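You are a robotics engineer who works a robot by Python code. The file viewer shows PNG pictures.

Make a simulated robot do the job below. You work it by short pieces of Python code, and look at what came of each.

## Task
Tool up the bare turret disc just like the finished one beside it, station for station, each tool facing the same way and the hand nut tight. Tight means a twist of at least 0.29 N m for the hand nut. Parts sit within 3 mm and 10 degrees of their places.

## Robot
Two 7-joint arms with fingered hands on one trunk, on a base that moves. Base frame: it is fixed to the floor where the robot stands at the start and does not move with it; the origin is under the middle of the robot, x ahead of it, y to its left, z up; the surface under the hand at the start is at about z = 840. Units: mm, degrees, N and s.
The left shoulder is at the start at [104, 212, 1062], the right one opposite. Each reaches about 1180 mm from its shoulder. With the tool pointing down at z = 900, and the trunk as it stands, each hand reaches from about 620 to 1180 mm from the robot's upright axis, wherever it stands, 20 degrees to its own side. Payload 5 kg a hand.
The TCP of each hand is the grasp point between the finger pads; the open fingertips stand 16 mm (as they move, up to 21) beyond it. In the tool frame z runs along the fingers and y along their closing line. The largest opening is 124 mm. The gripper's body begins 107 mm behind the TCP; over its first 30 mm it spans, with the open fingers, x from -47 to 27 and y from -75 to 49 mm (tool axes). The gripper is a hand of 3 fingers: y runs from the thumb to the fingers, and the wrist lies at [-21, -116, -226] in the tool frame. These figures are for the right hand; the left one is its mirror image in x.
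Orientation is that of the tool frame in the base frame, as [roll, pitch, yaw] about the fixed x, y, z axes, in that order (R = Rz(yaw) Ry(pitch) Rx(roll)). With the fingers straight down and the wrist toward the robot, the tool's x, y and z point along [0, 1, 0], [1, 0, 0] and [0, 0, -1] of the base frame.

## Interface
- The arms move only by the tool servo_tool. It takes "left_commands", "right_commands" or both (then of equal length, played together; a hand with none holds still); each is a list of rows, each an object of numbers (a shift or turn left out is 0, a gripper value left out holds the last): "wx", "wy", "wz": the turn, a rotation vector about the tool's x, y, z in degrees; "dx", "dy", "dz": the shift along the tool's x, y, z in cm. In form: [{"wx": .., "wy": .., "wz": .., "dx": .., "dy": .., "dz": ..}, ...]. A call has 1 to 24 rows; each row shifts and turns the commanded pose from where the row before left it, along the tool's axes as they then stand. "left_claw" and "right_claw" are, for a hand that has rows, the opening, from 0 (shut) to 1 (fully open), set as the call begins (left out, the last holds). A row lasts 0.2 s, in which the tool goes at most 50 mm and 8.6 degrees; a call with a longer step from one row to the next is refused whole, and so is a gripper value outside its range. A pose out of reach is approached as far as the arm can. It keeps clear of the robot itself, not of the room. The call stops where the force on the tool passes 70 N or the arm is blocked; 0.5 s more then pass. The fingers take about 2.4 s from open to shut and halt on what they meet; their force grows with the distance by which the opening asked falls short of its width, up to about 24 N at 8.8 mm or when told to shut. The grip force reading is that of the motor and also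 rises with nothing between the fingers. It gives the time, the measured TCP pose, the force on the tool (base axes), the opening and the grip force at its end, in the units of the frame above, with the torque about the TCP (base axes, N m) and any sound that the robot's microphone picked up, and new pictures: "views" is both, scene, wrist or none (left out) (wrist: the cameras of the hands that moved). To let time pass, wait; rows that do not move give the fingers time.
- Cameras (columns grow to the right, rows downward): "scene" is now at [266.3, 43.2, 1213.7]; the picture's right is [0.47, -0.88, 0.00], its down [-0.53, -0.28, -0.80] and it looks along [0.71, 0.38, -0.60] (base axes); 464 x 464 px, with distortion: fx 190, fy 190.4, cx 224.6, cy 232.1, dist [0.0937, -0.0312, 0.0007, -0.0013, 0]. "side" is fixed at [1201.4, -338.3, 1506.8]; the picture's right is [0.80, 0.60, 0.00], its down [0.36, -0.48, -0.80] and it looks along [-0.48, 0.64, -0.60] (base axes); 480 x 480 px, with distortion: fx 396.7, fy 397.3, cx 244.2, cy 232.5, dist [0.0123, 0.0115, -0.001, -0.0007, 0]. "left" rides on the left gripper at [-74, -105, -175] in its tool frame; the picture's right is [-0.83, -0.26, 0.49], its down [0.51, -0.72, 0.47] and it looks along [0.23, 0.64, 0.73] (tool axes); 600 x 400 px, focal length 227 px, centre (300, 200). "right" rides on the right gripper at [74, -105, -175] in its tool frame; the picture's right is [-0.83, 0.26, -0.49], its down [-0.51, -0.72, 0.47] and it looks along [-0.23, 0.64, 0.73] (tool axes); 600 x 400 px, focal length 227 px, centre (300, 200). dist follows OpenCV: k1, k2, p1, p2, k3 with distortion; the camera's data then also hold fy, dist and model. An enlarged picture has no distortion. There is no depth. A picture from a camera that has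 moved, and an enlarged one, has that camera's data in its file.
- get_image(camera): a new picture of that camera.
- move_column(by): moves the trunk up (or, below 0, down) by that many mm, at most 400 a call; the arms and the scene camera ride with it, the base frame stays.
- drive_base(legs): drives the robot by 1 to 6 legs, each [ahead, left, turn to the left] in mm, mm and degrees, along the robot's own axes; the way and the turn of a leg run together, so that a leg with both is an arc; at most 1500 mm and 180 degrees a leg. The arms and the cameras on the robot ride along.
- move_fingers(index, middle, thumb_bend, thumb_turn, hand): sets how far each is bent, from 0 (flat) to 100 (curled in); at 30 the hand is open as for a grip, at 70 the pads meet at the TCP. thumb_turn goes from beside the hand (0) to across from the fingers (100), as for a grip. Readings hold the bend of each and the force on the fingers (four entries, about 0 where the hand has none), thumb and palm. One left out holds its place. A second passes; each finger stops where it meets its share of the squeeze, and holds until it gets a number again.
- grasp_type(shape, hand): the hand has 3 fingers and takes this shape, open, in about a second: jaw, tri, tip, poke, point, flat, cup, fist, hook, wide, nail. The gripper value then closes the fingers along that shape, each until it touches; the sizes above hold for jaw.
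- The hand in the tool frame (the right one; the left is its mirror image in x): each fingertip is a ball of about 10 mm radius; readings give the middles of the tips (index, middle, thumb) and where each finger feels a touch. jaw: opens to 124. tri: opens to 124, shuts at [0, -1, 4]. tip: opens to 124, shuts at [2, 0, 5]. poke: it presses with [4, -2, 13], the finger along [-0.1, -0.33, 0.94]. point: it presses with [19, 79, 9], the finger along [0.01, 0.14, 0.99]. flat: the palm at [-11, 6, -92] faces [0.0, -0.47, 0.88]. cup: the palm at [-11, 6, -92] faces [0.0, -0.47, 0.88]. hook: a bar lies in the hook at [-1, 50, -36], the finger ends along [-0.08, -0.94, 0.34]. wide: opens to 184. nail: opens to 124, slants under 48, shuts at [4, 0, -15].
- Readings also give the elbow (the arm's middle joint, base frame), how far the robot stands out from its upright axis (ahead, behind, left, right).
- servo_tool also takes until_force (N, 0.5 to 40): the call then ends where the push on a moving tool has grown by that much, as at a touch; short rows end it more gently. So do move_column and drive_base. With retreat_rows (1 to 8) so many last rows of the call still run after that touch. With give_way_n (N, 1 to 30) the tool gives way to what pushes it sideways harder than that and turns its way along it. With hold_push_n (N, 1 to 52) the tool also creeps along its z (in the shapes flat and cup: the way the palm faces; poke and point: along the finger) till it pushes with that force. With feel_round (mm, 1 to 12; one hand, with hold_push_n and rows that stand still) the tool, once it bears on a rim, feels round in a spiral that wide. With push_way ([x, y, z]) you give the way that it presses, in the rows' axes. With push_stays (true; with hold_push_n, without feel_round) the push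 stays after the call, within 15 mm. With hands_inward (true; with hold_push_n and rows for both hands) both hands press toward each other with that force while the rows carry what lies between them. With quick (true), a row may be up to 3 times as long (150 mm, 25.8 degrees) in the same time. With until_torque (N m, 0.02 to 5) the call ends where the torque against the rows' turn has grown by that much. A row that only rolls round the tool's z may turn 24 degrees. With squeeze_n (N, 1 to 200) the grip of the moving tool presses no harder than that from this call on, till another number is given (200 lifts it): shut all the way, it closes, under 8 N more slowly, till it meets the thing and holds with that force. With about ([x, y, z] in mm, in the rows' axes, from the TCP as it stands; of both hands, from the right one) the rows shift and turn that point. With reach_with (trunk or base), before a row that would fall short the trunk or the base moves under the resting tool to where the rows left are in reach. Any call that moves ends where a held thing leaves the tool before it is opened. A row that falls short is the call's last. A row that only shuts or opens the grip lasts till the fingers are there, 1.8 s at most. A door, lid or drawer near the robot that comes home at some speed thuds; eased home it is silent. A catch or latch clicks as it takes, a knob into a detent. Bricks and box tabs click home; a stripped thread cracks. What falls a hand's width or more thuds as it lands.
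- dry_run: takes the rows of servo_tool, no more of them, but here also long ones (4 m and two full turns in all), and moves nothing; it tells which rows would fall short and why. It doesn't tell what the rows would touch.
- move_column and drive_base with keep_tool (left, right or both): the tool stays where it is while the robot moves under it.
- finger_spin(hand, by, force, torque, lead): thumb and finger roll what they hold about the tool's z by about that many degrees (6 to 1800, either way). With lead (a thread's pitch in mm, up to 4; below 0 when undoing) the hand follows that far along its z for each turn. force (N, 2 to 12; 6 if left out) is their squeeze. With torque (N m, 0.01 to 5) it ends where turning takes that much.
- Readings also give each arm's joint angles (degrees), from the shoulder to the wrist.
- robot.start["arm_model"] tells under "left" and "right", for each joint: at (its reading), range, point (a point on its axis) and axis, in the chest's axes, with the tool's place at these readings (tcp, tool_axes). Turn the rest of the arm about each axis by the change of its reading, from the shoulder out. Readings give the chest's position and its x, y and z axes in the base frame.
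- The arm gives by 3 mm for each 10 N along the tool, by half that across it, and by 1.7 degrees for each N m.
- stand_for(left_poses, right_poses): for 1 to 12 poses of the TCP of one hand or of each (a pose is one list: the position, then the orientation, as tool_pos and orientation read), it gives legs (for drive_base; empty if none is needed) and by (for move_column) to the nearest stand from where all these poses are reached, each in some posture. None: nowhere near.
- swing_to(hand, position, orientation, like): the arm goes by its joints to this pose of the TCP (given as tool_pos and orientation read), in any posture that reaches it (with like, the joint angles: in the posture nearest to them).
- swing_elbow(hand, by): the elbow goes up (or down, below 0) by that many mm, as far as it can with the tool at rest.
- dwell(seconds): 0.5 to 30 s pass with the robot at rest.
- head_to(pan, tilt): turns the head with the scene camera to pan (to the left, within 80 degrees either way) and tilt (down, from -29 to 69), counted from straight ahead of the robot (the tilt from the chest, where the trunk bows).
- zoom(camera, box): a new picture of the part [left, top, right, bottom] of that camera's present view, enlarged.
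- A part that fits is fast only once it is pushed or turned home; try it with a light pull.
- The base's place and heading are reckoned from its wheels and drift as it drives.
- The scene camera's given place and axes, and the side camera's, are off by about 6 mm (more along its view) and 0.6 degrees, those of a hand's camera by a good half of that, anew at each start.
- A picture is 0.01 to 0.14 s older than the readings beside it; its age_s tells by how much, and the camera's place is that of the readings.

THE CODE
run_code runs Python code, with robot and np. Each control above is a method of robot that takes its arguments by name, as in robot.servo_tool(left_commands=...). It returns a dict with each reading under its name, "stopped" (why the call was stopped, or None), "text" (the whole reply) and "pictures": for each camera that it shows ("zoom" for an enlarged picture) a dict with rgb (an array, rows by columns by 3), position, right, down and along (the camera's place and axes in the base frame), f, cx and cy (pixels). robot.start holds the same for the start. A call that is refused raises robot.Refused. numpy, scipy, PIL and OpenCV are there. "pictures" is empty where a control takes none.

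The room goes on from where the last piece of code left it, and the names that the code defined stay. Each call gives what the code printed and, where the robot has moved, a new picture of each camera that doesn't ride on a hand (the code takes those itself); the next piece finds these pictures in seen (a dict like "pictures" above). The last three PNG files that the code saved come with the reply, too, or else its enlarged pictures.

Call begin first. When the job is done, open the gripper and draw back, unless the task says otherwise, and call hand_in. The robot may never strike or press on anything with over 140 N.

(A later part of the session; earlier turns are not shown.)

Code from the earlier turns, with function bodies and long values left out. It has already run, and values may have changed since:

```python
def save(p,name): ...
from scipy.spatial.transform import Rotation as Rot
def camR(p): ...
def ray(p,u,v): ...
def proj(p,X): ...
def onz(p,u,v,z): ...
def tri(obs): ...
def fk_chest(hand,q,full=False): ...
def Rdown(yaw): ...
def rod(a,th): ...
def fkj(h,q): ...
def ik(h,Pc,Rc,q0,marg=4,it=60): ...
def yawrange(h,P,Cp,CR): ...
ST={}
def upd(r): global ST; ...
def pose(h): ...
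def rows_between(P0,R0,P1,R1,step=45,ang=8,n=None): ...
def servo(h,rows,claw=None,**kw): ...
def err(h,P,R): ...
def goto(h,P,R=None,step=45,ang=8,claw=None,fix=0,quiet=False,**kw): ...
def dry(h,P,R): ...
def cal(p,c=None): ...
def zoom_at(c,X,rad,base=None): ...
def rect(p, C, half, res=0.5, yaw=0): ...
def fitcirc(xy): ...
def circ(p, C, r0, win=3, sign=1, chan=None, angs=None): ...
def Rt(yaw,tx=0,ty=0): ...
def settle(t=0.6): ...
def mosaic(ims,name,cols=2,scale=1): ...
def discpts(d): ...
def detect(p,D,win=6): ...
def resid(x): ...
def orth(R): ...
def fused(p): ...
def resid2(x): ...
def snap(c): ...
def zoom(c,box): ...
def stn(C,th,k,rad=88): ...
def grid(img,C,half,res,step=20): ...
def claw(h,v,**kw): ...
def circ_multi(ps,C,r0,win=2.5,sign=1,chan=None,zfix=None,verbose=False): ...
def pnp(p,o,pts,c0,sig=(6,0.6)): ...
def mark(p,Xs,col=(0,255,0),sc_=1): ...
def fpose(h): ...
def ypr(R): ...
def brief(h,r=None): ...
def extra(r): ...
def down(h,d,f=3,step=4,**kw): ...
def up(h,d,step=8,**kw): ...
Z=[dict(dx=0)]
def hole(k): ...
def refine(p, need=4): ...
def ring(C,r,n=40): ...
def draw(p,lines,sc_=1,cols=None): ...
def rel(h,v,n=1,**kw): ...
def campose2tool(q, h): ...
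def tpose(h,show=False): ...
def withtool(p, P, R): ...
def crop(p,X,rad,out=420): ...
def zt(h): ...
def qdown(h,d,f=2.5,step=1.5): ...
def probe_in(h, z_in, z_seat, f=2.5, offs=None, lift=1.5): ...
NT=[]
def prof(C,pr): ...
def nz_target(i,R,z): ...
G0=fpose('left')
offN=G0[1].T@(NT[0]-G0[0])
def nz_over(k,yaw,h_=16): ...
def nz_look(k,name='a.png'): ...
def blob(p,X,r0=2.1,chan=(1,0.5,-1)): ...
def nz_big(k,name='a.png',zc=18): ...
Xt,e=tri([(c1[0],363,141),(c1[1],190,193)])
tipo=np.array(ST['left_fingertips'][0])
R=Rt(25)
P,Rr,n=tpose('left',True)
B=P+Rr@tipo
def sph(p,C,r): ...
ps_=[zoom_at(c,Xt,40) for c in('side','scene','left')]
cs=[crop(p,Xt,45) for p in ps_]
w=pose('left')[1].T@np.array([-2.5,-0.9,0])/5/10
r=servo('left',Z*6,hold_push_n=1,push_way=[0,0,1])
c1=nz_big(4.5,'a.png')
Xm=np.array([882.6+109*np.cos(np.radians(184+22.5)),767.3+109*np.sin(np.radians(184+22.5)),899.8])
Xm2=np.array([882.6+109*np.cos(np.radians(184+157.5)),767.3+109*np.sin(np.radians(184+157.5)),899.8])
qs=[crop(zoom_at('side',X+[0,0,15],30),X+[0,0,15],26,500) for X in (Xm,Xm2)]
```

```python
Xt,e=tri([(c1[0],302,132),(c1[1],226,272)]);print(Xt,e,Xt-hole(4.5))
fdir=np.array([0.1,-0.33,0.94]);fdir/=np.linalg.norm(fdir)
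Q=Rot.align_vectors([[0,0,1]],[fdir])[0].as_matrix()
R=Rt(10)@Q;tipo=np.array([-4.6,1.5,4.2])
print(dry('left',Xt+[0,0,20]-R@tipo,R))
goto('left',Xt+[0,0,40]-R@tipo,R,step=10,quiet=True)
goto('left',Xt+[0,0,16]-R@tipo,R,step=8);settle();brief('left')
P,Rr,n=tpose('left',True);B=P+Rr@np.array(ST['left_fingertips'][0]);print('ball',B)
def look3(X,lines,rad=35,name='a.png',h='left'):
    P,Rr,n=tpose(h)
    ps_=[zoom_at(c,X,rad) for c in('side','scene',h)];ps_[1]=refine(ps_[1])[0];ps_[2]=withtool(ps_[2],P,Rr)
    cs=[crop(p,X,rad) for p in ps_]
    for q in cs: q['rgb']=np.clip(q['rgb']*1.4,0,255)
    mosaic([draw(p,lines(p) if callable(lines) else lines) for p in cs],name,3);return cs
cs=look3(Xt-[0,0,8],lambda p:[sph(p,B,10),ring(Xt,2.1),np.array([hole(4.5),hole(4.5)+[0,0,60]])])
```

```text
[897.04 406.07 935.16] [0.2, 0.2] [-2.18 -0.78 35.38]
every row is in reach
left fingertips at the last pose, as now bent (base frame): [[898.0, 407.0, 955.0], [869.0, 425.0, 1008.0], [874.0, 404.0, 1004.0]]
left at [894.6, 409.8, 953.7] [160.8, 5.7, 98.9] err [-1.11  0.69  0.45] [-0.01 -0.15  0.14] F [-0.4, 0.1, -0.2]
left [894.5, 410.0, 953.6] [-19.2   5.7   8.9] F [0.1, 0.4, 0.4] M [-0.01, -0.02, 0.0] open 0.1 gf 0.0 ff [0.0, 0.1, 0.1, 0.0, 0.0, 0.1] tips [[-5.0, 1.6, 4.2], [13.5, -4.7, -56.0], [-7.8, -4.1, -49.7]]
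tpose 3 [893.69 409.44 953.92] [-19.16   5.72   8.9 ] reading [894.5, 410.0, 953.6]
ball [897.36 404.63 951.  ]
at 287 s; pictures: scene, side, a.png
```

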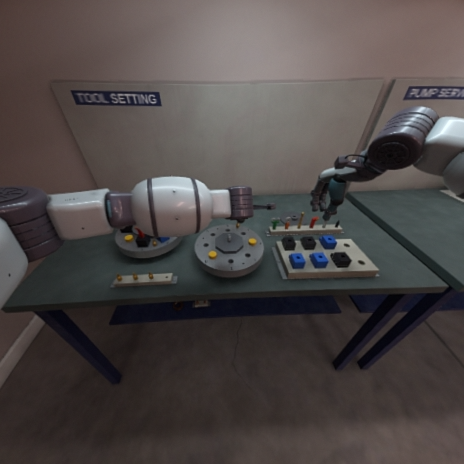

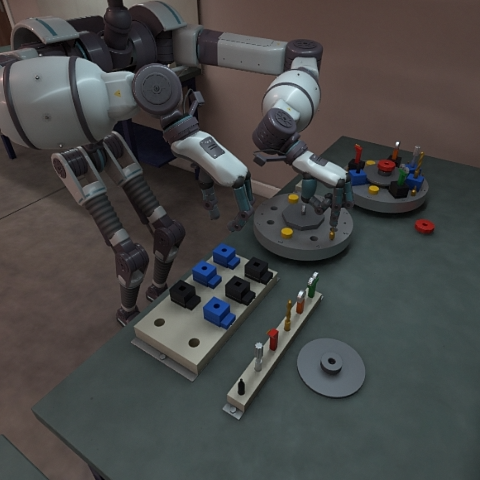

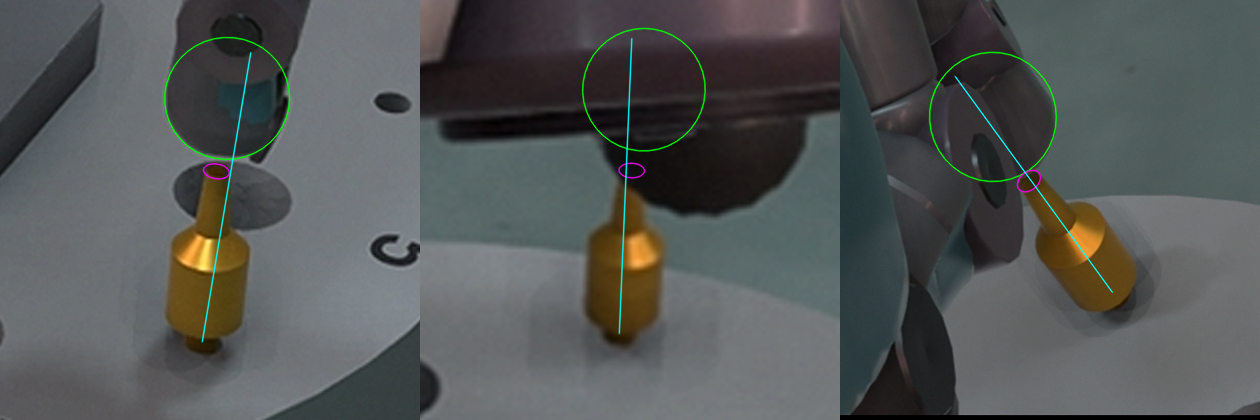

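```python
def push(h,f,shift=(0,0),n=6,**kw):
    R=pose(h)[1];w=R.T@np.array([shift[0],shift[1],0])/2/10;pw=R.T@np.array([0,0,-1.])
    rows=[dict(dx=float(w[0]),dy=float(w[1]),dz=float(w[2]))]*2+Z*n
    r=servo(h,rows,hold_push_n=f,push_way=[float(a) for a in pw],**kw)
    tips=np.array(ST[h+'_fingertips']);P,R=pose(h)
    print('push',f,'TCP',P,'F',r.get(h+'_mean force'),ST[h+'_wrist_force'],'index',P+R@tips[0],tips[0]);
    for l in r['text'].split('\n'):
        if 'sound' in l or 'click' in l or 'heard' in l: print('  >>',l)
    return r
rel('left',[Xt[0]-B[0],Xt[1]-B[1],-3],2)
r=down('left',7,2.5,1)
push('left',3,n=3)
push('left',3,(1.8,0.7),n=3)
push('left',7)
cs=look3(hole(4.5)+[0,0,25],[np.array([hole(4.5),hole(4.5)+[0,0,60]])])
```

```text
STOPPED: stopped in row 7 (left hand): the force on the tool changed by as much as was asked; the commanded pose now lies on the row's line, as far along as the tool got
  > left_touch: [[-4.1, -1.0, 12.3], -, -]
  > stopped in row 7 (left hand): the force on the tool changed by as much as was asked; the commanded pose now lies on the row's line, as far along as the tool got
left [892.8, 410.4, 947.1] [-19.2   5.7   8.9] F [0.2, -0.3, 1.0] M [0.01, 0.02, 0.02] open 0.1 gf 0.1 ff [1.4, 0.1, 0.0, 0.1, 0.0, 0.0] tips [[-4.8, 0.4, 4.3], [13.5, -4.7, -56.0], [-7.8, -4.1, -49.7]]
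push 3 TCP [893.  411.8 945.4] F [-0.21, 0.08, 2.28] [-0.4, -0.3, 1.8] index [895.94 406.7  941.69] [-5.1  0.6  4.7]
push 3 TCP [895.9 412.5 945.9] F [0.15, 0.04, 2.55] [0.4, -1.0, 2.7] index [896.87 407.46 942.85] [-4.8 -1.   3.4]
push 7 TCP [897.3 413.3 944.9] F [1.85, 0.19, 5.93] [2.4, 0.3, 5.4] index [892.98 406.6  942.8 ] [-5.7 -5.9  0.8]
at 295 s; pictures: scene, side, a.png
```

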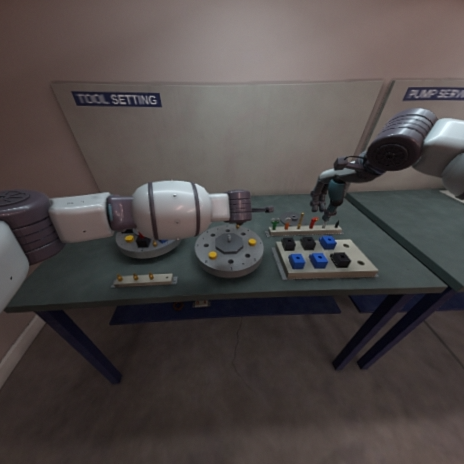

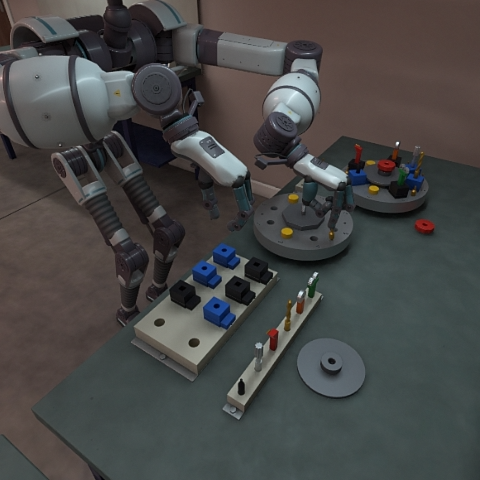

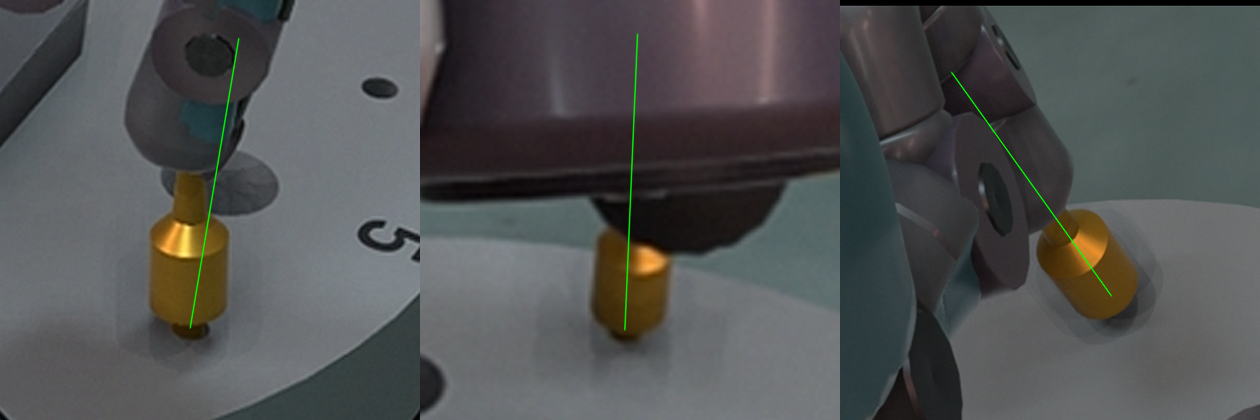

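```python
push('left',1,n=4)
up('left',8,2);up('left',40,10)
r=upd(robot.grasp_type(shape='tri',hand='left'))
R=Rt(25,-3);spo=np.array([0,6.5,4.2])
goto('left',hole(4.5)+[0,0,70]-R@spo,R,claw=0.2,step=10,quiet=True)
goto('left',hole(4.5)+[0,0,45]-R@spo,R,step=8,quiet=True);settle()
def align(h,pt,target,dz=True,tol=0.3):
    for i in range(3):
        P,Rr,n=tpose(h);d=np.array(target)-(P+Rr@pt)
        if not dz: d[2]=0
        if np.linalg.norm(d[:2])<tol and abs(d[2])<1: break
        rel(h,d,max(1,int(np.linalg.norm(d)/5)+1));settle(0.5)
    print('aligned',P+Rr@pt,'target',np.array(target),'n',n,ypr(Rr));return P,Rr
align('left',spo,hole(4.5)+[0,0,30])
r=servo('left',Z*6,claw=0.0,squeeze_n=10);extra(r);brief('left')
cs=look3(hole(4.5)+[0,0,20],[np.array([hole(4.5),hole(4.5)+[0,0,60]])])
```

```text
push 1 TCP [897.2 413.2 945.6] F [0.47, -0.09, 2.95] [0.3, -0.3, 0.8] index [894.33 406.3  942.22] [-6.  -5.   2.5]
aligned [899.09 406.6  929.96] target [899.22 406.85 929.79] n 4 [-3.18  0.08 25.13]
left [894.9, 403.0, 933.9] [-3.2  0.  25.1] F [-0.1, -0.4, 0.2] M [0.01, -0.02, -0.02] open 0.1 gf 4.5 ff [0.1, 0.1, 0.0, 0.0, 0.0, 0.0] tips [[-11.9, 4.0, 3.0], [11.7, 5.5, 4.1], [-0.2, -6.6, 2.8]]
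at 307 s; pictures: scene, side, a.png
```

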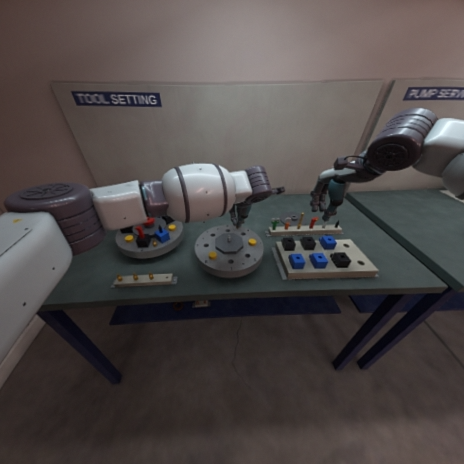

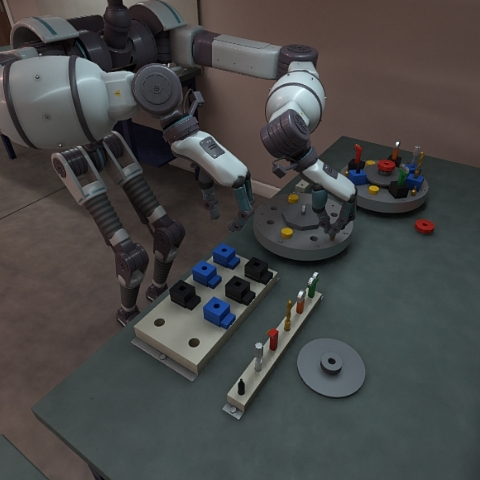

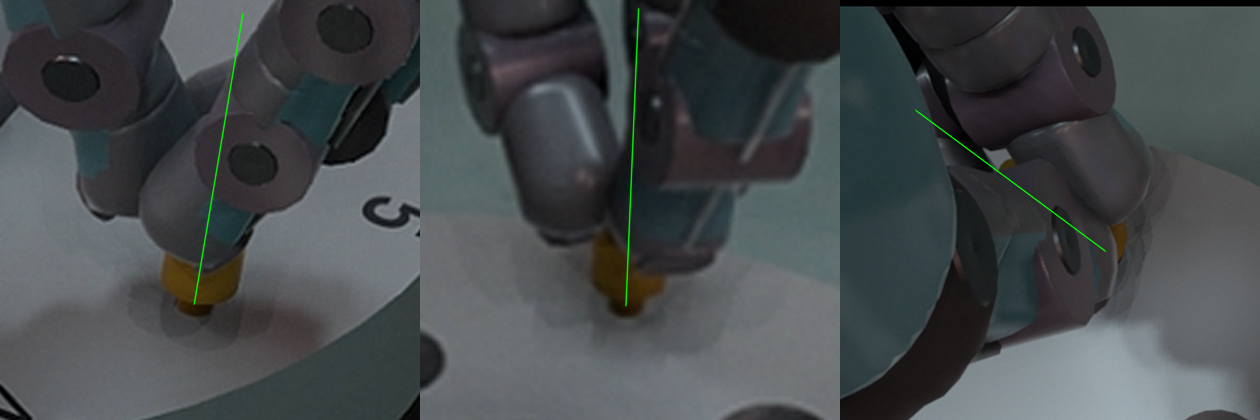

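```python
for f in (4,8,13):
    r=push('left',f,n=7);extra(r);brief('left')
    P,Rr,n=tpose('left',True)
cs=look3(hole(4.5)+[0,0,20],[np.array([hole(4.5),hole(4.5)+[0,0,60]])])
```

```text
push 4 TCP [892.9 403.7 929.7] F [-0.26, 0.21, 2.32] [0.1, 0.4, 3.7] index [899.2  393.61 925.9 ] [-11.8   1.2   3.9]
  > left_touch: [[-5.6, 1.3, 7.7], [6.0, 4.2, 8.0], [1.1, 1.1, 5.4]]
left [892.9, 403.7, 929.7] [-3.3  0.1 25.1] F [0.1, 0.4, 3.7] M [0.06, 0.01, -0.01] open 0.1 gf 4.8 ff [1.6, 2.8, 0.0, 0.0, 3.1, 0.1] tips [[-11.8, 1.2, 3.9], [11.7, 5.5, 4.1], [-0.3, -5.7, 4.0]]
tpose 4 [892.24 403.78 930.47] [-3.32  0.1  25.12] reading [892.9, 403.7, 929.7]
push 8 TCP [892.4 404.1 928. ] F [-0.65, 0.26, 6.37] [-1.5, 0.8, 7.7] index [898.71 394.01 924.22] [-11.8   1.2   3.9]
  > left_touch: [[-5.5, 2.1, 7.7], [5.3, 4.7, 9.2], [-0.3, 1.0, 7.0]]
left [892.4, 404.1, 928.0] [-3.4  0.2 25.1] F [-1.5, 0.8, 7.7] M [0.01, -0.05, 0.01] open 0.1 gf 4.8 ff [2.7, 4.5, 0.0, 0.1, 4.2, 0.1] tips [[-11.8, 1.2, 3.9], [11.6, 4.7, 4.4], [-0.3, -5.7, 4.0]]
tpose 4 [892.17 403.58 929.04] [-3.39  0.15 25.13] reading [892.4, 404.1, 928.0]
push 13 TCP [892.8 403.5 923.2] F [-1.4, 0.27, 9.76] [-1.7, 0.0, 12.3] index [899.11 393.41 919.42] [-11.8   1.2   3.9]
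  >> heard: snap
  > left_touch: [[-6.2, 1.1, 6.9], [5.5, 4.4, 8.6], [-2.2, 0.0, 6.9]]
  > heard: snap
left [892.8, 403.5, 923.2] [-3.5  0.2 25.1] F [-1.7, 0.0, 12.3] M [0.02, -0.06, 0.03] open 0.1 gf 4.5 ff [6.3, 6.6, 0.0, 0.1, 6.8, 0.1] tips [[-11.8, 1.2, 3.9], [11.6, 5.3, 3.3], [-0.3, -5.7, 4.0]]
tpose 4 [891.99 404.07 924.09] [-3.53  0.22 25.15] reading [892.8, 403.5, 923.2]
at 313 s; pictures: scene, side, a.png
```

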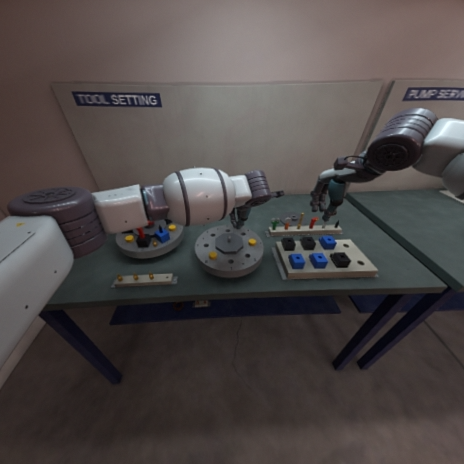

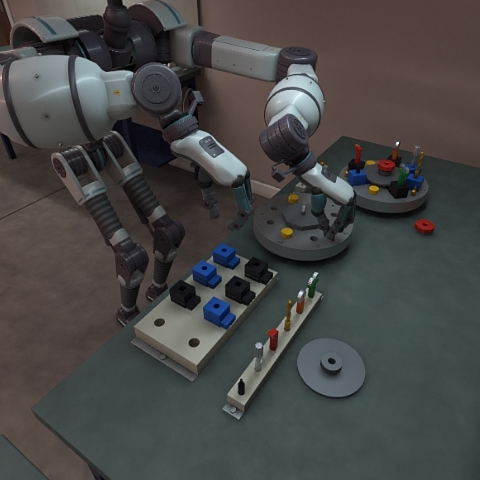

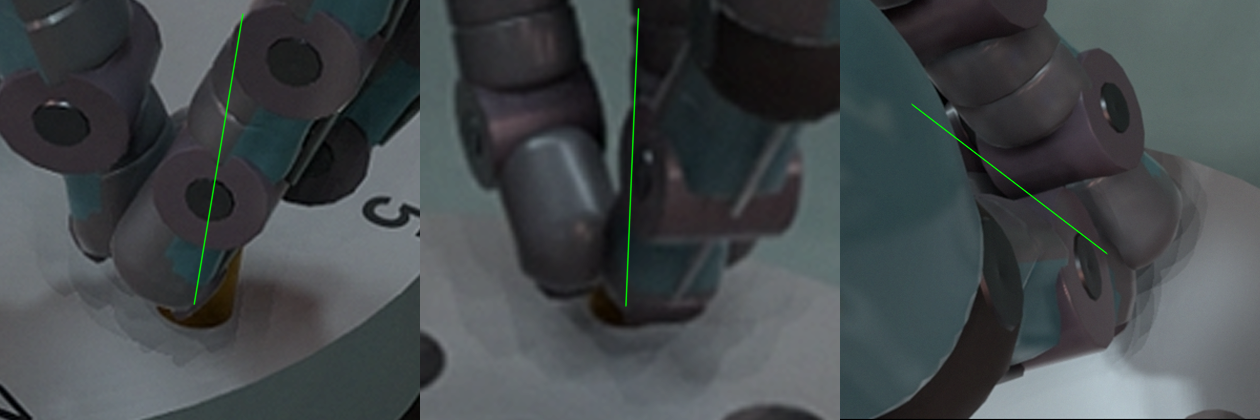

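```python
push('left',1.5,n=4)
servo('left',Z*2,claw=0.2);up('left',50,10);settle()
X=hole(4.5)
cs=look3(X+[0,0,15],prof(X+[0,0,30],[(2.2,0),(6.5,-17),(6.5,-30)]),rad=30)
```

```text
push 1.5 TCP [893.2 406.1 925.4] F [-2.66, 0.6, 4.27] [-2.2, 0.1, 1.9] index [899.49 396.01 921.59] [-11.8   1.2   3.9]
at 317 s; pictures: scene, side, a.png
```

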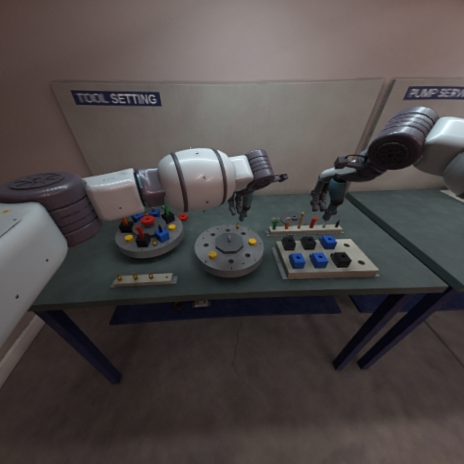

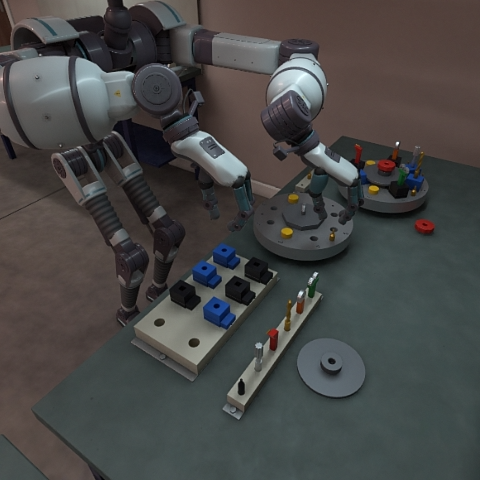

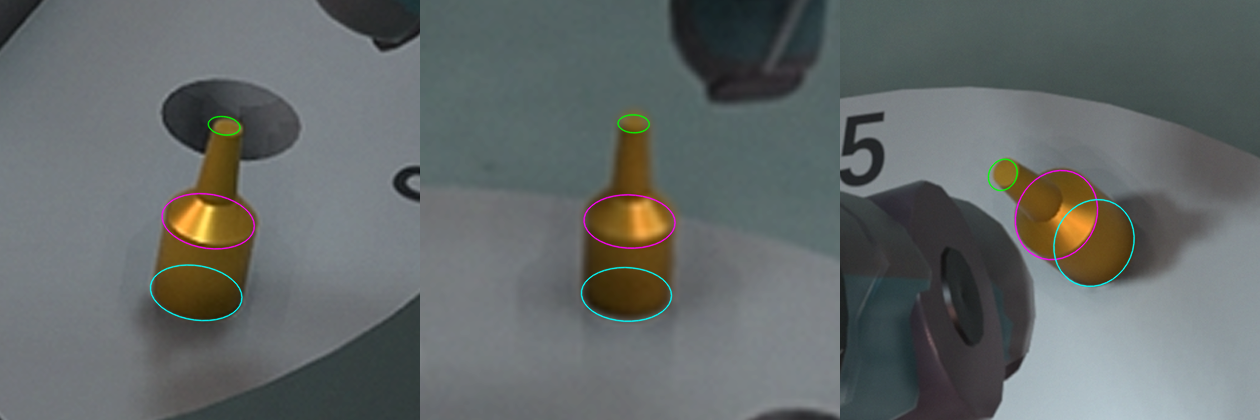

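```python
def nz_pick(i):
    global offN,G0
    P0=pose('left')[0]
    goto('left',[P0[0],P0[1],1000],None,quiet=True)
    R=Rt(4,-3);pt=np.array([0,4.0,4.2])
    X=NT[i].copy();X[2]=871.8
    goto('left',[720,600,1000],R,step=40,quiet=True,claw=0.22)
    goto('left',X+[0,0,90]-R@pt,R,step=30,quiet=True)
    goto('left',X+[0,0,22]-R@pt,R,step=12,quiet=True);settle()
    P,Rr=fpose('left');p=zoom_at('left',NT[i],25)
    c=circ(p,NT[i],2.1,1.6,-1,(1,0.5,-0.5))
    P,Rr=campose2tool(cal(p),'left')
    cb=None
    print('tip seen',c,'known',NT[i])
    ims=[draw(crop(p,NT[i]-[0,0,15],25),prof(NT[i],[(2.2,0),(6.5,-17),(6.5,-30)]))]
    d=X-(P+Rr@pt);rel('left',[d[0],d[1],0]);
    r=down('left',-d[2],3,2)
    r=servo('left',Z*8,claw=0.0,squeeze_n=10);extra(r);brief('left')
    G0=fpose('left');offN=G0[1].T@(NT[i]-G0[0]);print('offN',offN)
    p=zoom_at('left',NT[i],25)
    ims+=[draw(crop(p,NT[i]-[0,0,15],25),prof(NT[i],[(2.2,0),(6.5,-17),(6.5,-30)])),draw(crop(zoom_at('side',NT[i],25),NT[i]-[0,0,15],25),prof(NT[i],[(2.2,0),(6.5,-17),(6.5,-30)]))]
    mosaic(ims,'a.png',3)
nz_pick(1)
```

```text
tip seen (array([666.79, 703.77, 889.51]), np.float64(2.4847005216831923), 0.28795670880549923, 0.8958333333333334) known [667.83 703.09 889.51]
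left [664.3, 701.8, 873.9] [-2.6 -0.1  3.8] F [0.2, -0.4, 0.4] M [0.01, -0.01, 0.02] open 25.9 gf 0.2 ff [0.0, 0.1, 0.0, 0.1, 0.0, 0.0] tips [[-13.2, 23.2, 5.3], [11.0, 22.1, 5.1], [-0.4, -23.9, 3.9]]
  > left_touch: [[-4.7, 6.7, 3.5], [7.0, 7.1, 3.3], [1.8, -4.0, 6.0]]
left [664.1, 701.8, 876.2] [-2.7 -0.1  3.9] F [-0.7, 0.4, 0.9] M [0.02, 0.02, 0.0] open 5.6 gf 8.1 ff [1.4, 5.0, 0.0, 0.1, 6.4, 0.0] tips [[-12.0, 12.5, 3.5], [11.9, 12.0, 4.5], [-0.9, -11.7, 2.8]]
offN [  0.69   3.91 -13.8 ]
at 330 s; pictures: scene, side, a.png
```

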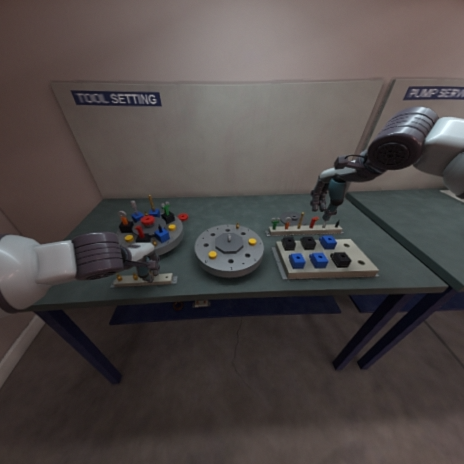

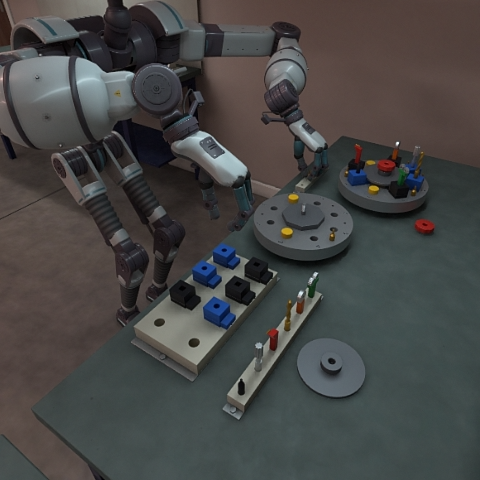

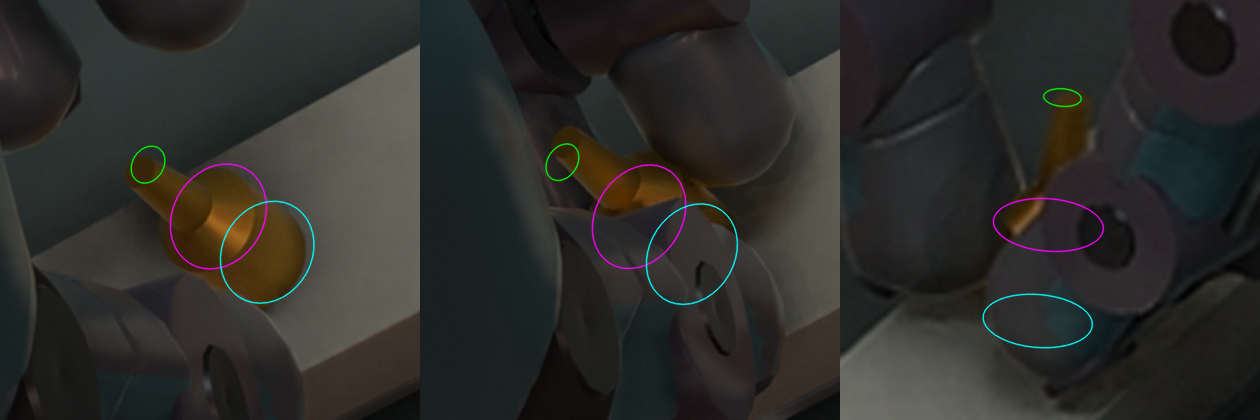

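```python
r=servo('left',Z*5);brief('left')
up('left',12,2);r=up('left',25,5);extra(r);brief('left')
nz_over(5.5,25,20)
def nz_meas(k,name='a.png'):
    P,Rr,n=tpose('left',True);T=P+Rr@offN;print('tip pred',T,'hole',hole(k))
    X=hole(k)+[0,0,(T[2]-899.8)/2]
    ps_=[zoom_at(c,X,30) for c in('side','scene','left')]
    ps_[1]=refine(ps_[1])[0];ps_[2]=withtool(ps_[2],P,Rr)
    cs=[crop(p,X,30,540) for p in ps_]
    for q in cs: q['rgb']=np.clip(q['rgb']*1.7,0,255)
    mosaic([draw(p,[ring(T,2.1),ring(T-[0,0,41.5],2.7),ring(hole(k),3.1)]) for p in cs],name,3)
    return P,Rr,T,cs
P,Rr,T,cs=nz_meas(5.5)
```

```text
left [664.0, 701.9, 876.1] [-2.7 -0.2  3.9] F [-0.8, 0.6, 0.4] M [0.02, 0.05, 0.01] open 5.8 gf 8.7 ff [1.5, 5.4, 0.0, 0.0, 6.7, 0.0] tips [[-12.0, 12.5, 3.5], [11.9, 12.0, 4.5], [-0.9, -11.7, 2.8]]
  > left_touch: [[-4.5, 6.9, 4.6], [6.9, 6.5, 4.4], [1.5, -2.2, 3.9]]
left [664.5, 702.0, 912.7] [-2.7 -0.1  3.9] F [-0.5, 0.2, -0.2] M [-0.01, -0.01, 0.0] open 3.8 gf 9.7 ff [2.2, 5.2, 0.0, 0.1, 7.2, 0.0] tips [[-12.0, 11.7, 4.4], [13.2, 11.1, 4.4], [1.0, -10.4, 3.2]]
every row is in reach
left [892.3, 488.9, 937.0] [-3.   0.2 25.1] F [-0.6, 0.3, -0.3] M [-0.04, -0.02, 0.0] open 4.5 gf 9.5 ff [2.8, 6.6, 0.0, 0.0, 7.3, 0.1] tips [[-12.8, 10.0, 3.7], [13.2, 11.1, 4.4], [0.7, -10.9, 3.5]]
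tpose 5 [890.93 487.66 937.18] [-3.01  0.08 25.09] reading [892.3, 488.9, 937.0]
tip pred [893.51 489.65 951.17] hole [893.51 490.05 899.79]
at 340 s; pictures: scene, side, a.png
```

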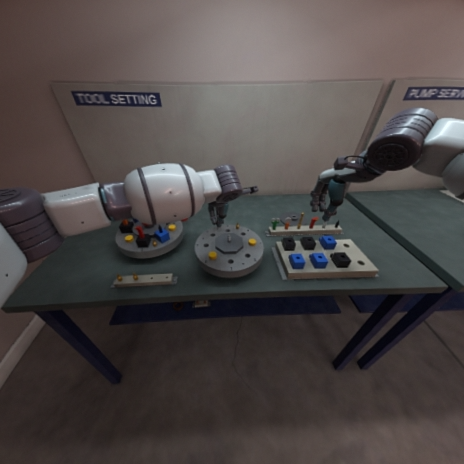

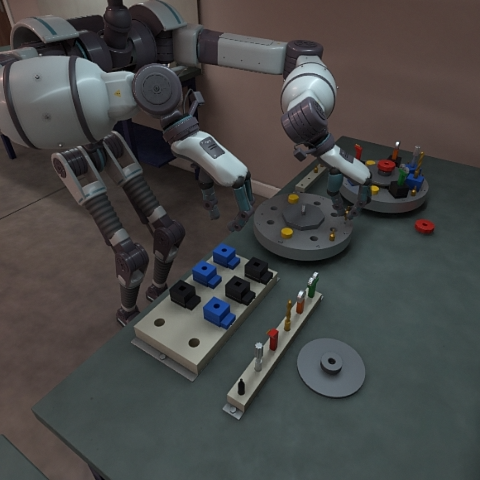

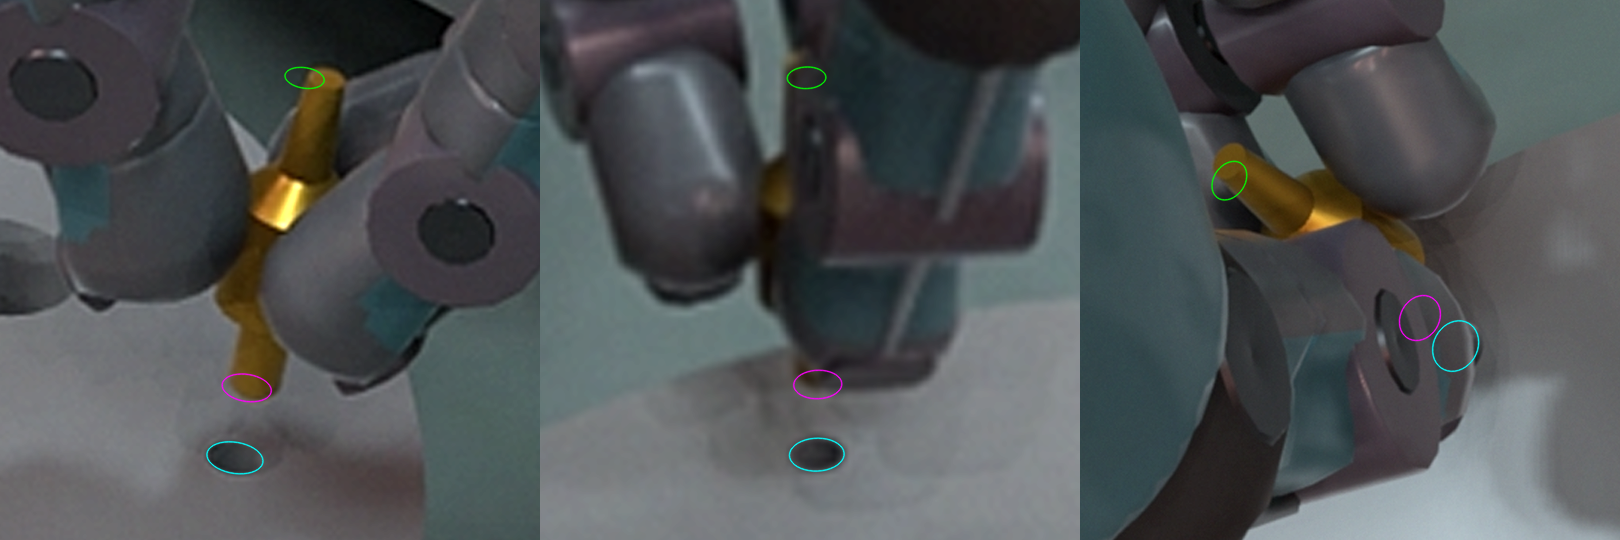

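```python
def nz_axis(cs,tip_s,tip_w,pin_s,P,Rr):
    Xt,e=tri([(cs[0],*tip_s),(cs[2],*tip_w)])
    Xp=onz(cs[0],*pin_s,Xt[2]-41.4)
    ax=(Xt-Xp)/np.linalg.norm(Xt-Xp)
    print('tip',Xt,e,'pin',Xp,'scene px',proj(cs[1],Xp),'tilt',np.degrees(ax[:2]))
    return Rr.T@(Xt-P),Rr.T@(Xp-P)
def upright(h,a_top,a_bot,target,maxrot=12):
    # turn so that the held axis is vertical, then bring a_bot to target
    P,Rr,n=tpose(h);ax=Rr@(a_top-a_bot);ax/=np.linalg.norm(ax)
    rv=np.cross(ax,[0,0,1.]);ang=np.degrees(np.arcsin(np.linalg.norm(rv)));print('tilt',ang)
    if ang>maxrot: raise Exception('too much tilt')
    if ang>0.4:
        R1=Rot.from_rotvec(rv/np.linalg.norm(rv)*np.radians(ang)).as_matrix()@Rr
        P1=np.array(target)-R1@a_bot
        servo(h,rows_between(P,Rr,P1,R1,5,2));settle(0.5)
    return align(h,a_bot,target)
aT,aP=nz_axis(cs,(326,78),(150,161),(255,385),P,Rr)
P,Rr=upright('left',aT,aP,hole(5.5)+[0,0,4])
offN=aT
P,Rr,T,cs=nz_meas(5.5)
```

```text
tip [895.66 489.94 951.56] [0.3, 0.3] pin [894.34 489.98 910.16] scene px [[274.58 376.01]] tilt [ 1.82 -0.05]
tilt 1.8194622168705057
aligned [893.26 490.43 904.24] target [893.51 490.05 903.79] n 5 [-4.54  1.17 25.12]
tpose 5 [888.97 487.24 930.11] [-4.48  1.22 25.11] reading [890.2, 487.8, 929.5]
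tip pred [893.24 489.63 944.61] hole [893.51 490.05 899.79]
at 344 s; pictures: scene, side, a.png
```

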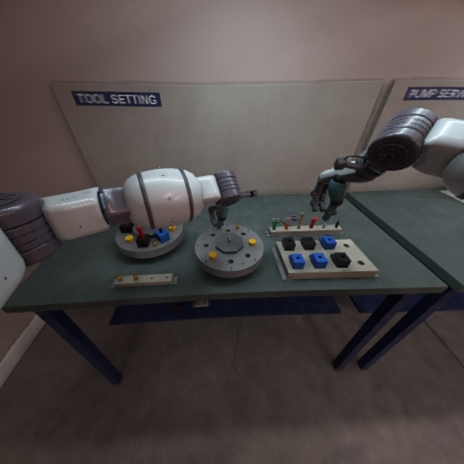

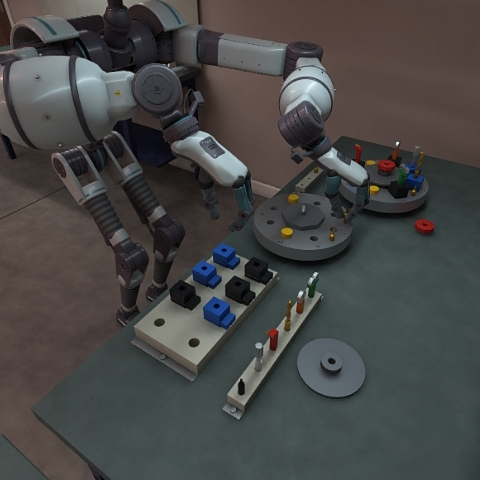

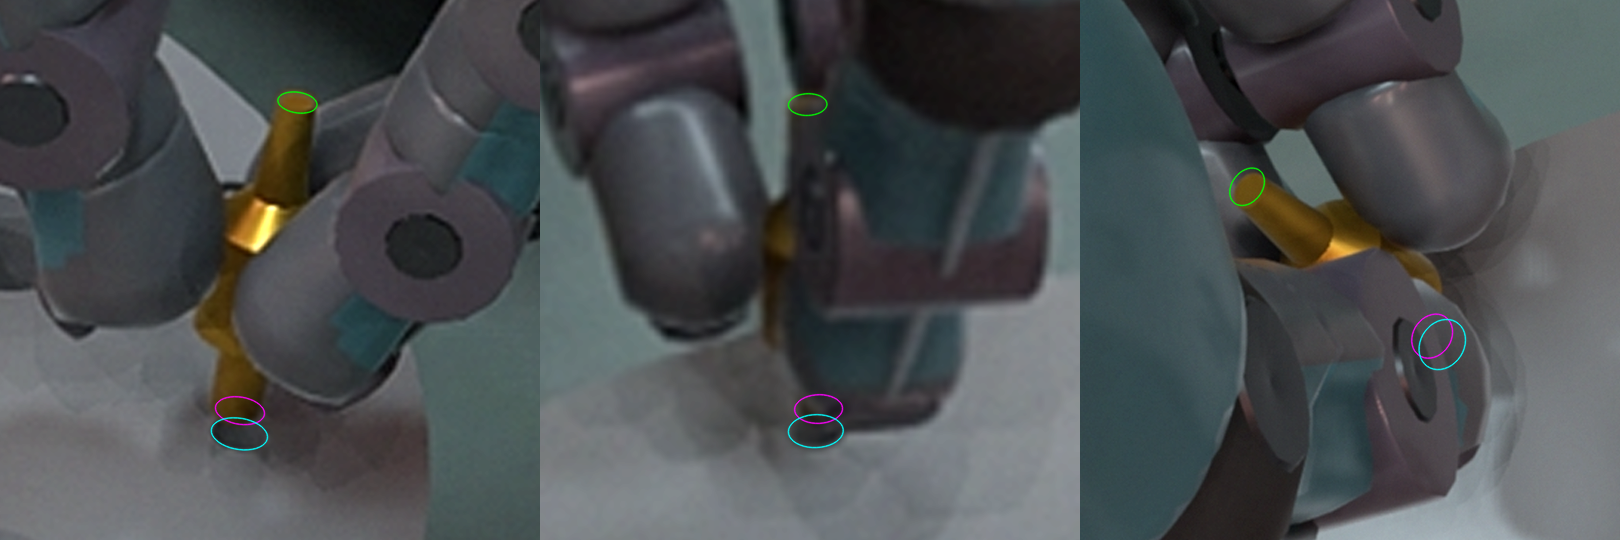

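```python
def nz_insert(k,first=(0,0)):
    P,Rr,n=tpose('left');zs=zt('left')-((P+Rr@aT)[2]-929.8);print('seat z',zs)
    o=np.array(first,float)
    offs=[o]+[o+0.8*np.array([np.cos(a),np.sin(a)]) for a in np.radians([0,120,240,60,180,300])]
    ok=probe_in('left',zs+9.9,zs,f=2.5,offs=offs,lift=2)
    P,Rr,n=tpose('left');print('ok',ok,'tip height',(P+Rr@aT)[2]-899.8)
    return ok
ok=nz_insert(5.5,(0.4,0.3))
if ok:
    for f in (6,10,13):
        r=push('left',f,n=6)
        if 'snap' in r['text']: break
    brief('left')
c1=nz_big(5.5)
```

```text
seat z 914.6817392459192
  try [0.4 0.3] -> [889.4, 488.8, 922.8] F [0.0, 0.1, -1.1] open 3.7 stop
ok True tip height 38.05893256094646
push 6 TCP [890.8 488.5 919.3] F [0.11, 0.5, 3.65] [0.0, -0.5, 4.9] index [905.55 481.21 916.71] [-12.8  10.    3.7]
push 10 TCP [889.9 487.9 918.3] F [-0.56, 0.74, 7.93] [-0.8, 0.3, 9.5] index [903.08 480.52 915.21] [-12.2   8.5   4.1]
push 13 TCP [889.8 488.5 916.6] F [-0.58, 1.33, 11.63] [-1.1, 1.4, 12.3] index [902.99 481.11 913.53] [-12.2   8.5   4.1]
left [889.8, 488.5, 916.6] [-4.7  1.5 25.1] F [-1.1, 1.4, 12.3] M [0.0, 0.07, 0.02] open 4.0 gf 9.7 ff [4.1, 10.0, 0.0, 0.0, 14.9, 0.0] tips [[-12.2, 8.5, 4.1], [12.6, 10.3, 4.6], [0.7, -10.9, 3.5]]
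tpose 5 [889.38 487.45 916.91] [-4.6   1.49 25.13] reading [889.8, 488.5, 916.6]
at 352 s; pictures: scene, side, a.png
```

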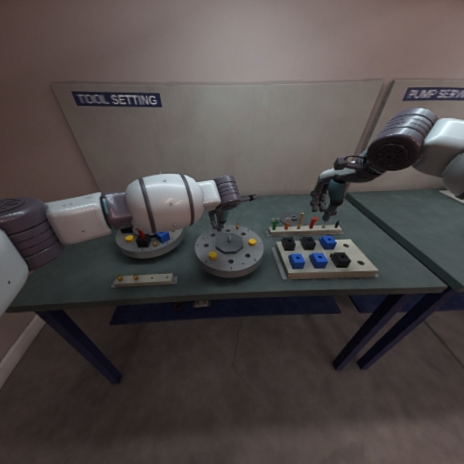

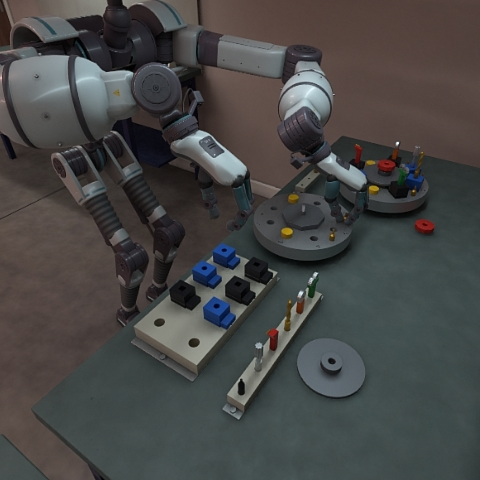

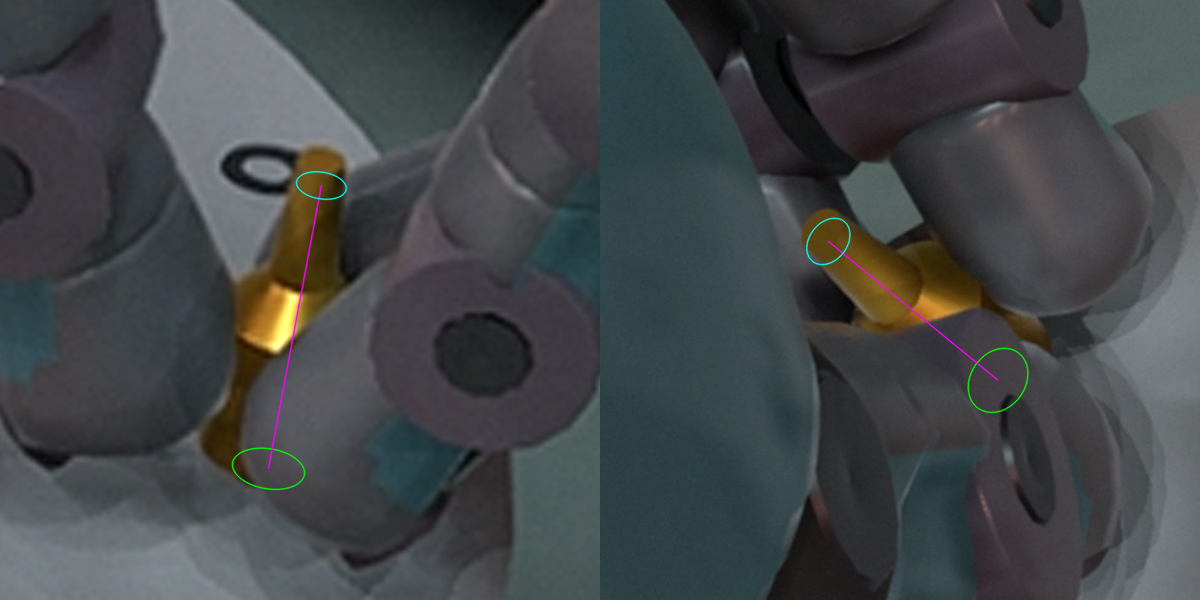

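```python
def nz_press(k,yaw=25):
    push('left',1.5,n=4)
    servo('left',Z*2,claw=0.17)
    R=Rt(yaw,-3);spo=np.array([0,7.0,4.2])
    P,Rr,n=tpose('left');tg=hole(k)+[0,0,30]
    up('left',10,5)
    goto('left',tg-R@spo+(pose('left')[0]-[0,0,10]-P)*0,R,step=5,ang=2,quiet=True);settle()
    align('left',spo,tg,tol=0.5)
    r=servo('left',Z*6,claw=0.0,squeeze_n=10);brief('left')
    for f in (5,9,13,16,19):
        r=push('left',f,n=7)
        if 'snap' in r['text']: break
    push('left',1.5,n=4)
    servo('left',Z*2,claw=0.2);up('left',50,10);settle()
    X=hole(k)
    return look3(X+[0,0,15],prof(X+[0,0,30],[(2.2,0),(6.5,-17),(6.5,-30)]),rad=30)
cs=nz_press(5.5)
```

```text
push 1.5 TCP [889.9 488.8 917. ] F [-0.62, 0.65, 4.18] [0.6, -0.3, 2.2] index [903.06 481.4  913.84] [-12.2   8.5   4.1]
aligned [893.7  489.39 930.55] target [893.51 490.05 929.79] n 4 [-3.23 -0.16 25.12]
left [887.7, 487.8, 933.9] [-3.3 -0.2 25.1] F [-0.1, -0.8, 0.2] M [0.0, 0.0, 0.02] open 0.0 gf 10.2 ff [0.0, 0.1, 0.0, 0.0, 0.0, 0.0] tips [[-12.2, 5.2, 3.5], [12.7, 3.8, 4.5], [0.4, -6.9, 2.4]]
push 5 TCP [886.2 487.6 925.9] F [-0.24, 0.51, 2.77] [-0.7, 1.0, 4.7] index [889.35 477.26 923.  ] [-10.7  -1.7   2.8]
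push 9 TCP [885.9 487.8 923.3] F [-0.97, 0.6, 7.3] [-0.8, 0.4, 8.3] index [889.04 477.46 920.38] [-10.7  -1.7   2.8]
  >> heard: snap
push 1.5 TCP [885.8 487.7 924.3] F [-1.47, -0.09, 3.23] [-2.2, -0.6, 2.8] index [889.83 477.79 920.12] [-10.7  -0.8   4.1]
at 373 s; pictures: scene, side, a.png
```

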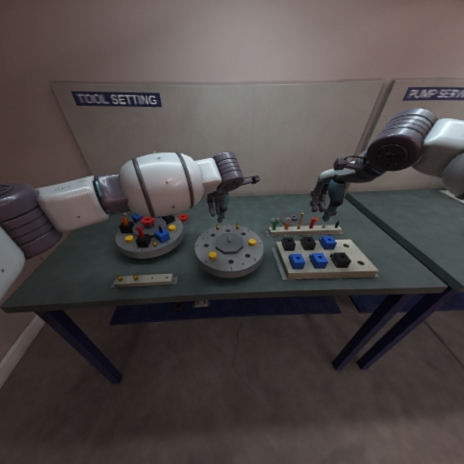

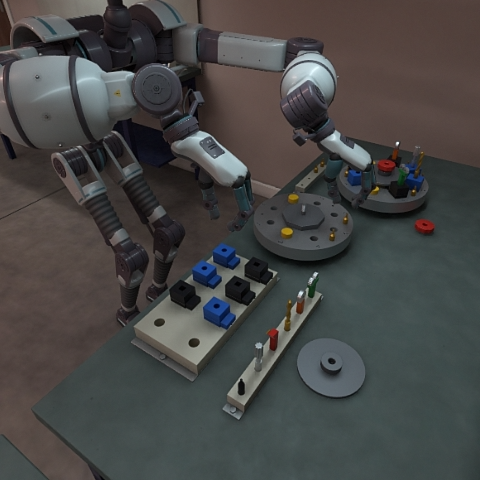

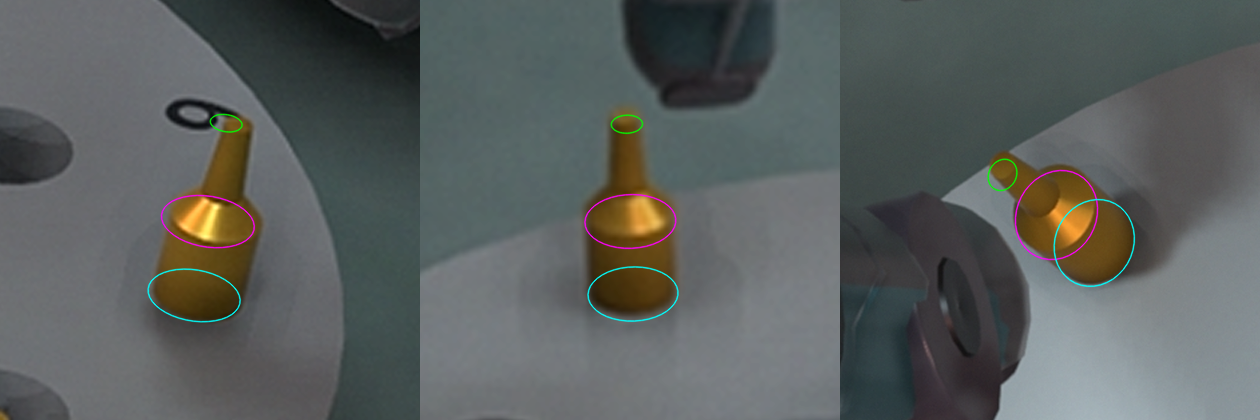

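```python
nz_pick(2)
r=servo('left',Z*5);brief('left')
ff=ST['left_finger forces']
if ff[4]>3 and 1<ST['left_opening']<9:
    up('left',12,2);r=up('left',25,5);extra(r);brief('left')
    nz_over(6.5,25,20)
    P,Rr,T,cs=nz_meas(6.5,'b.png')
```

```text
tip seen (array([663.8 , 752.77, 889.17]), np.float64(2.6018770126183837), 0.39620790437723197, 0.9583333333333334) known [664.22 753.04 889.17]
left [660.2, 752.6, 875.1] [-2.8 -0.1  3.9] F [0.0, -0.4, 0.6] M [-0.01, 0.01, 0.0] open 26.7 gf 0.0 ff [0.0, 0.0, 0.0, 0.0, 0.1, 0.0] tips [[-12.1, 23.2, 4.9], [12.3, 23.0, 4.9], [-0.1, -24.1, 3.7]]
  > left_touch: [[-5.8, 5.8, 5.2], [5.9, 6.3, 4.3], [0.7, -3.2, 3.7]]
left [660.3, 752.6, 875.2] [-2.8 -0.1  3.9] F [0.6, -0.1, -0.9] M [0.0, 0.02, -0.03] open 2.2 gf 7.4 ff [3.7, 4.1, 0.0, 0.0, 6.1, 0.1] tips [[-12.0, 9.0, 4.6], [12.6, 9.3, 4.6], [-0.5, -11.7, 2.8]]
offN [ -0.12   4.54 -13.58]
left [660.3, 752.7, 875.2] [-2.8 -0.1  3.9] F [0.2, 1.0, -0.2] M [0.01, 0.01, -0.03] open 2.2 gf 7.0 ff [3.6, 4.1, 0.1, 0.0, 6.0, 0.0] tips [[-12.0, 9.0, 4.6], [12.6, 9.3, 4.6], [-0.5, -11.7, 2.8]]
  > left_touch: [[-5.8, 6.4, 5.2], [5.8, 6.1, 5.2], [0.2, -2.7, 4.2]]
left [658.0, 752.6, 912.5] [-2.8 -0.1  3.9] F [0.9, -0.4, -1.6] M [0.02, -0.02, 0.0] open 2.2 gf 6.6 ff [3.7, 4.2, 0.0, 0.0, 6.2, 0.0] tips [[-12.0, 9.0, 4.6], [12.6, 9.3, 4.6], [-0.5, -11.7, 2.8]]
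every row is in reach
left [825.1, 544.2, 936.3] [-3.1  0.1 25.2] F [-0.3, -0.7, -1.0] M [0.02, 0.0, 0.02] open 2.5 gf 7.3 ff [4.2, 6.1, 0.0, 0.0, 5.7, 0.0] tips [[-13.4, 8.4, 4.5], [12.2, 9.8, 4.9], [0.1, -11.4, 2.5]]
tpose 4 [825.21 543.47 936.46] [-3.14  0.16 25.1 ] reading [825.1, 544.2, 936.3]
tip pred [828.67 545.   950.26] hole [830.65 544.84 899.79]
at 395 s; pictures: scene, side, a.png, b.png
```

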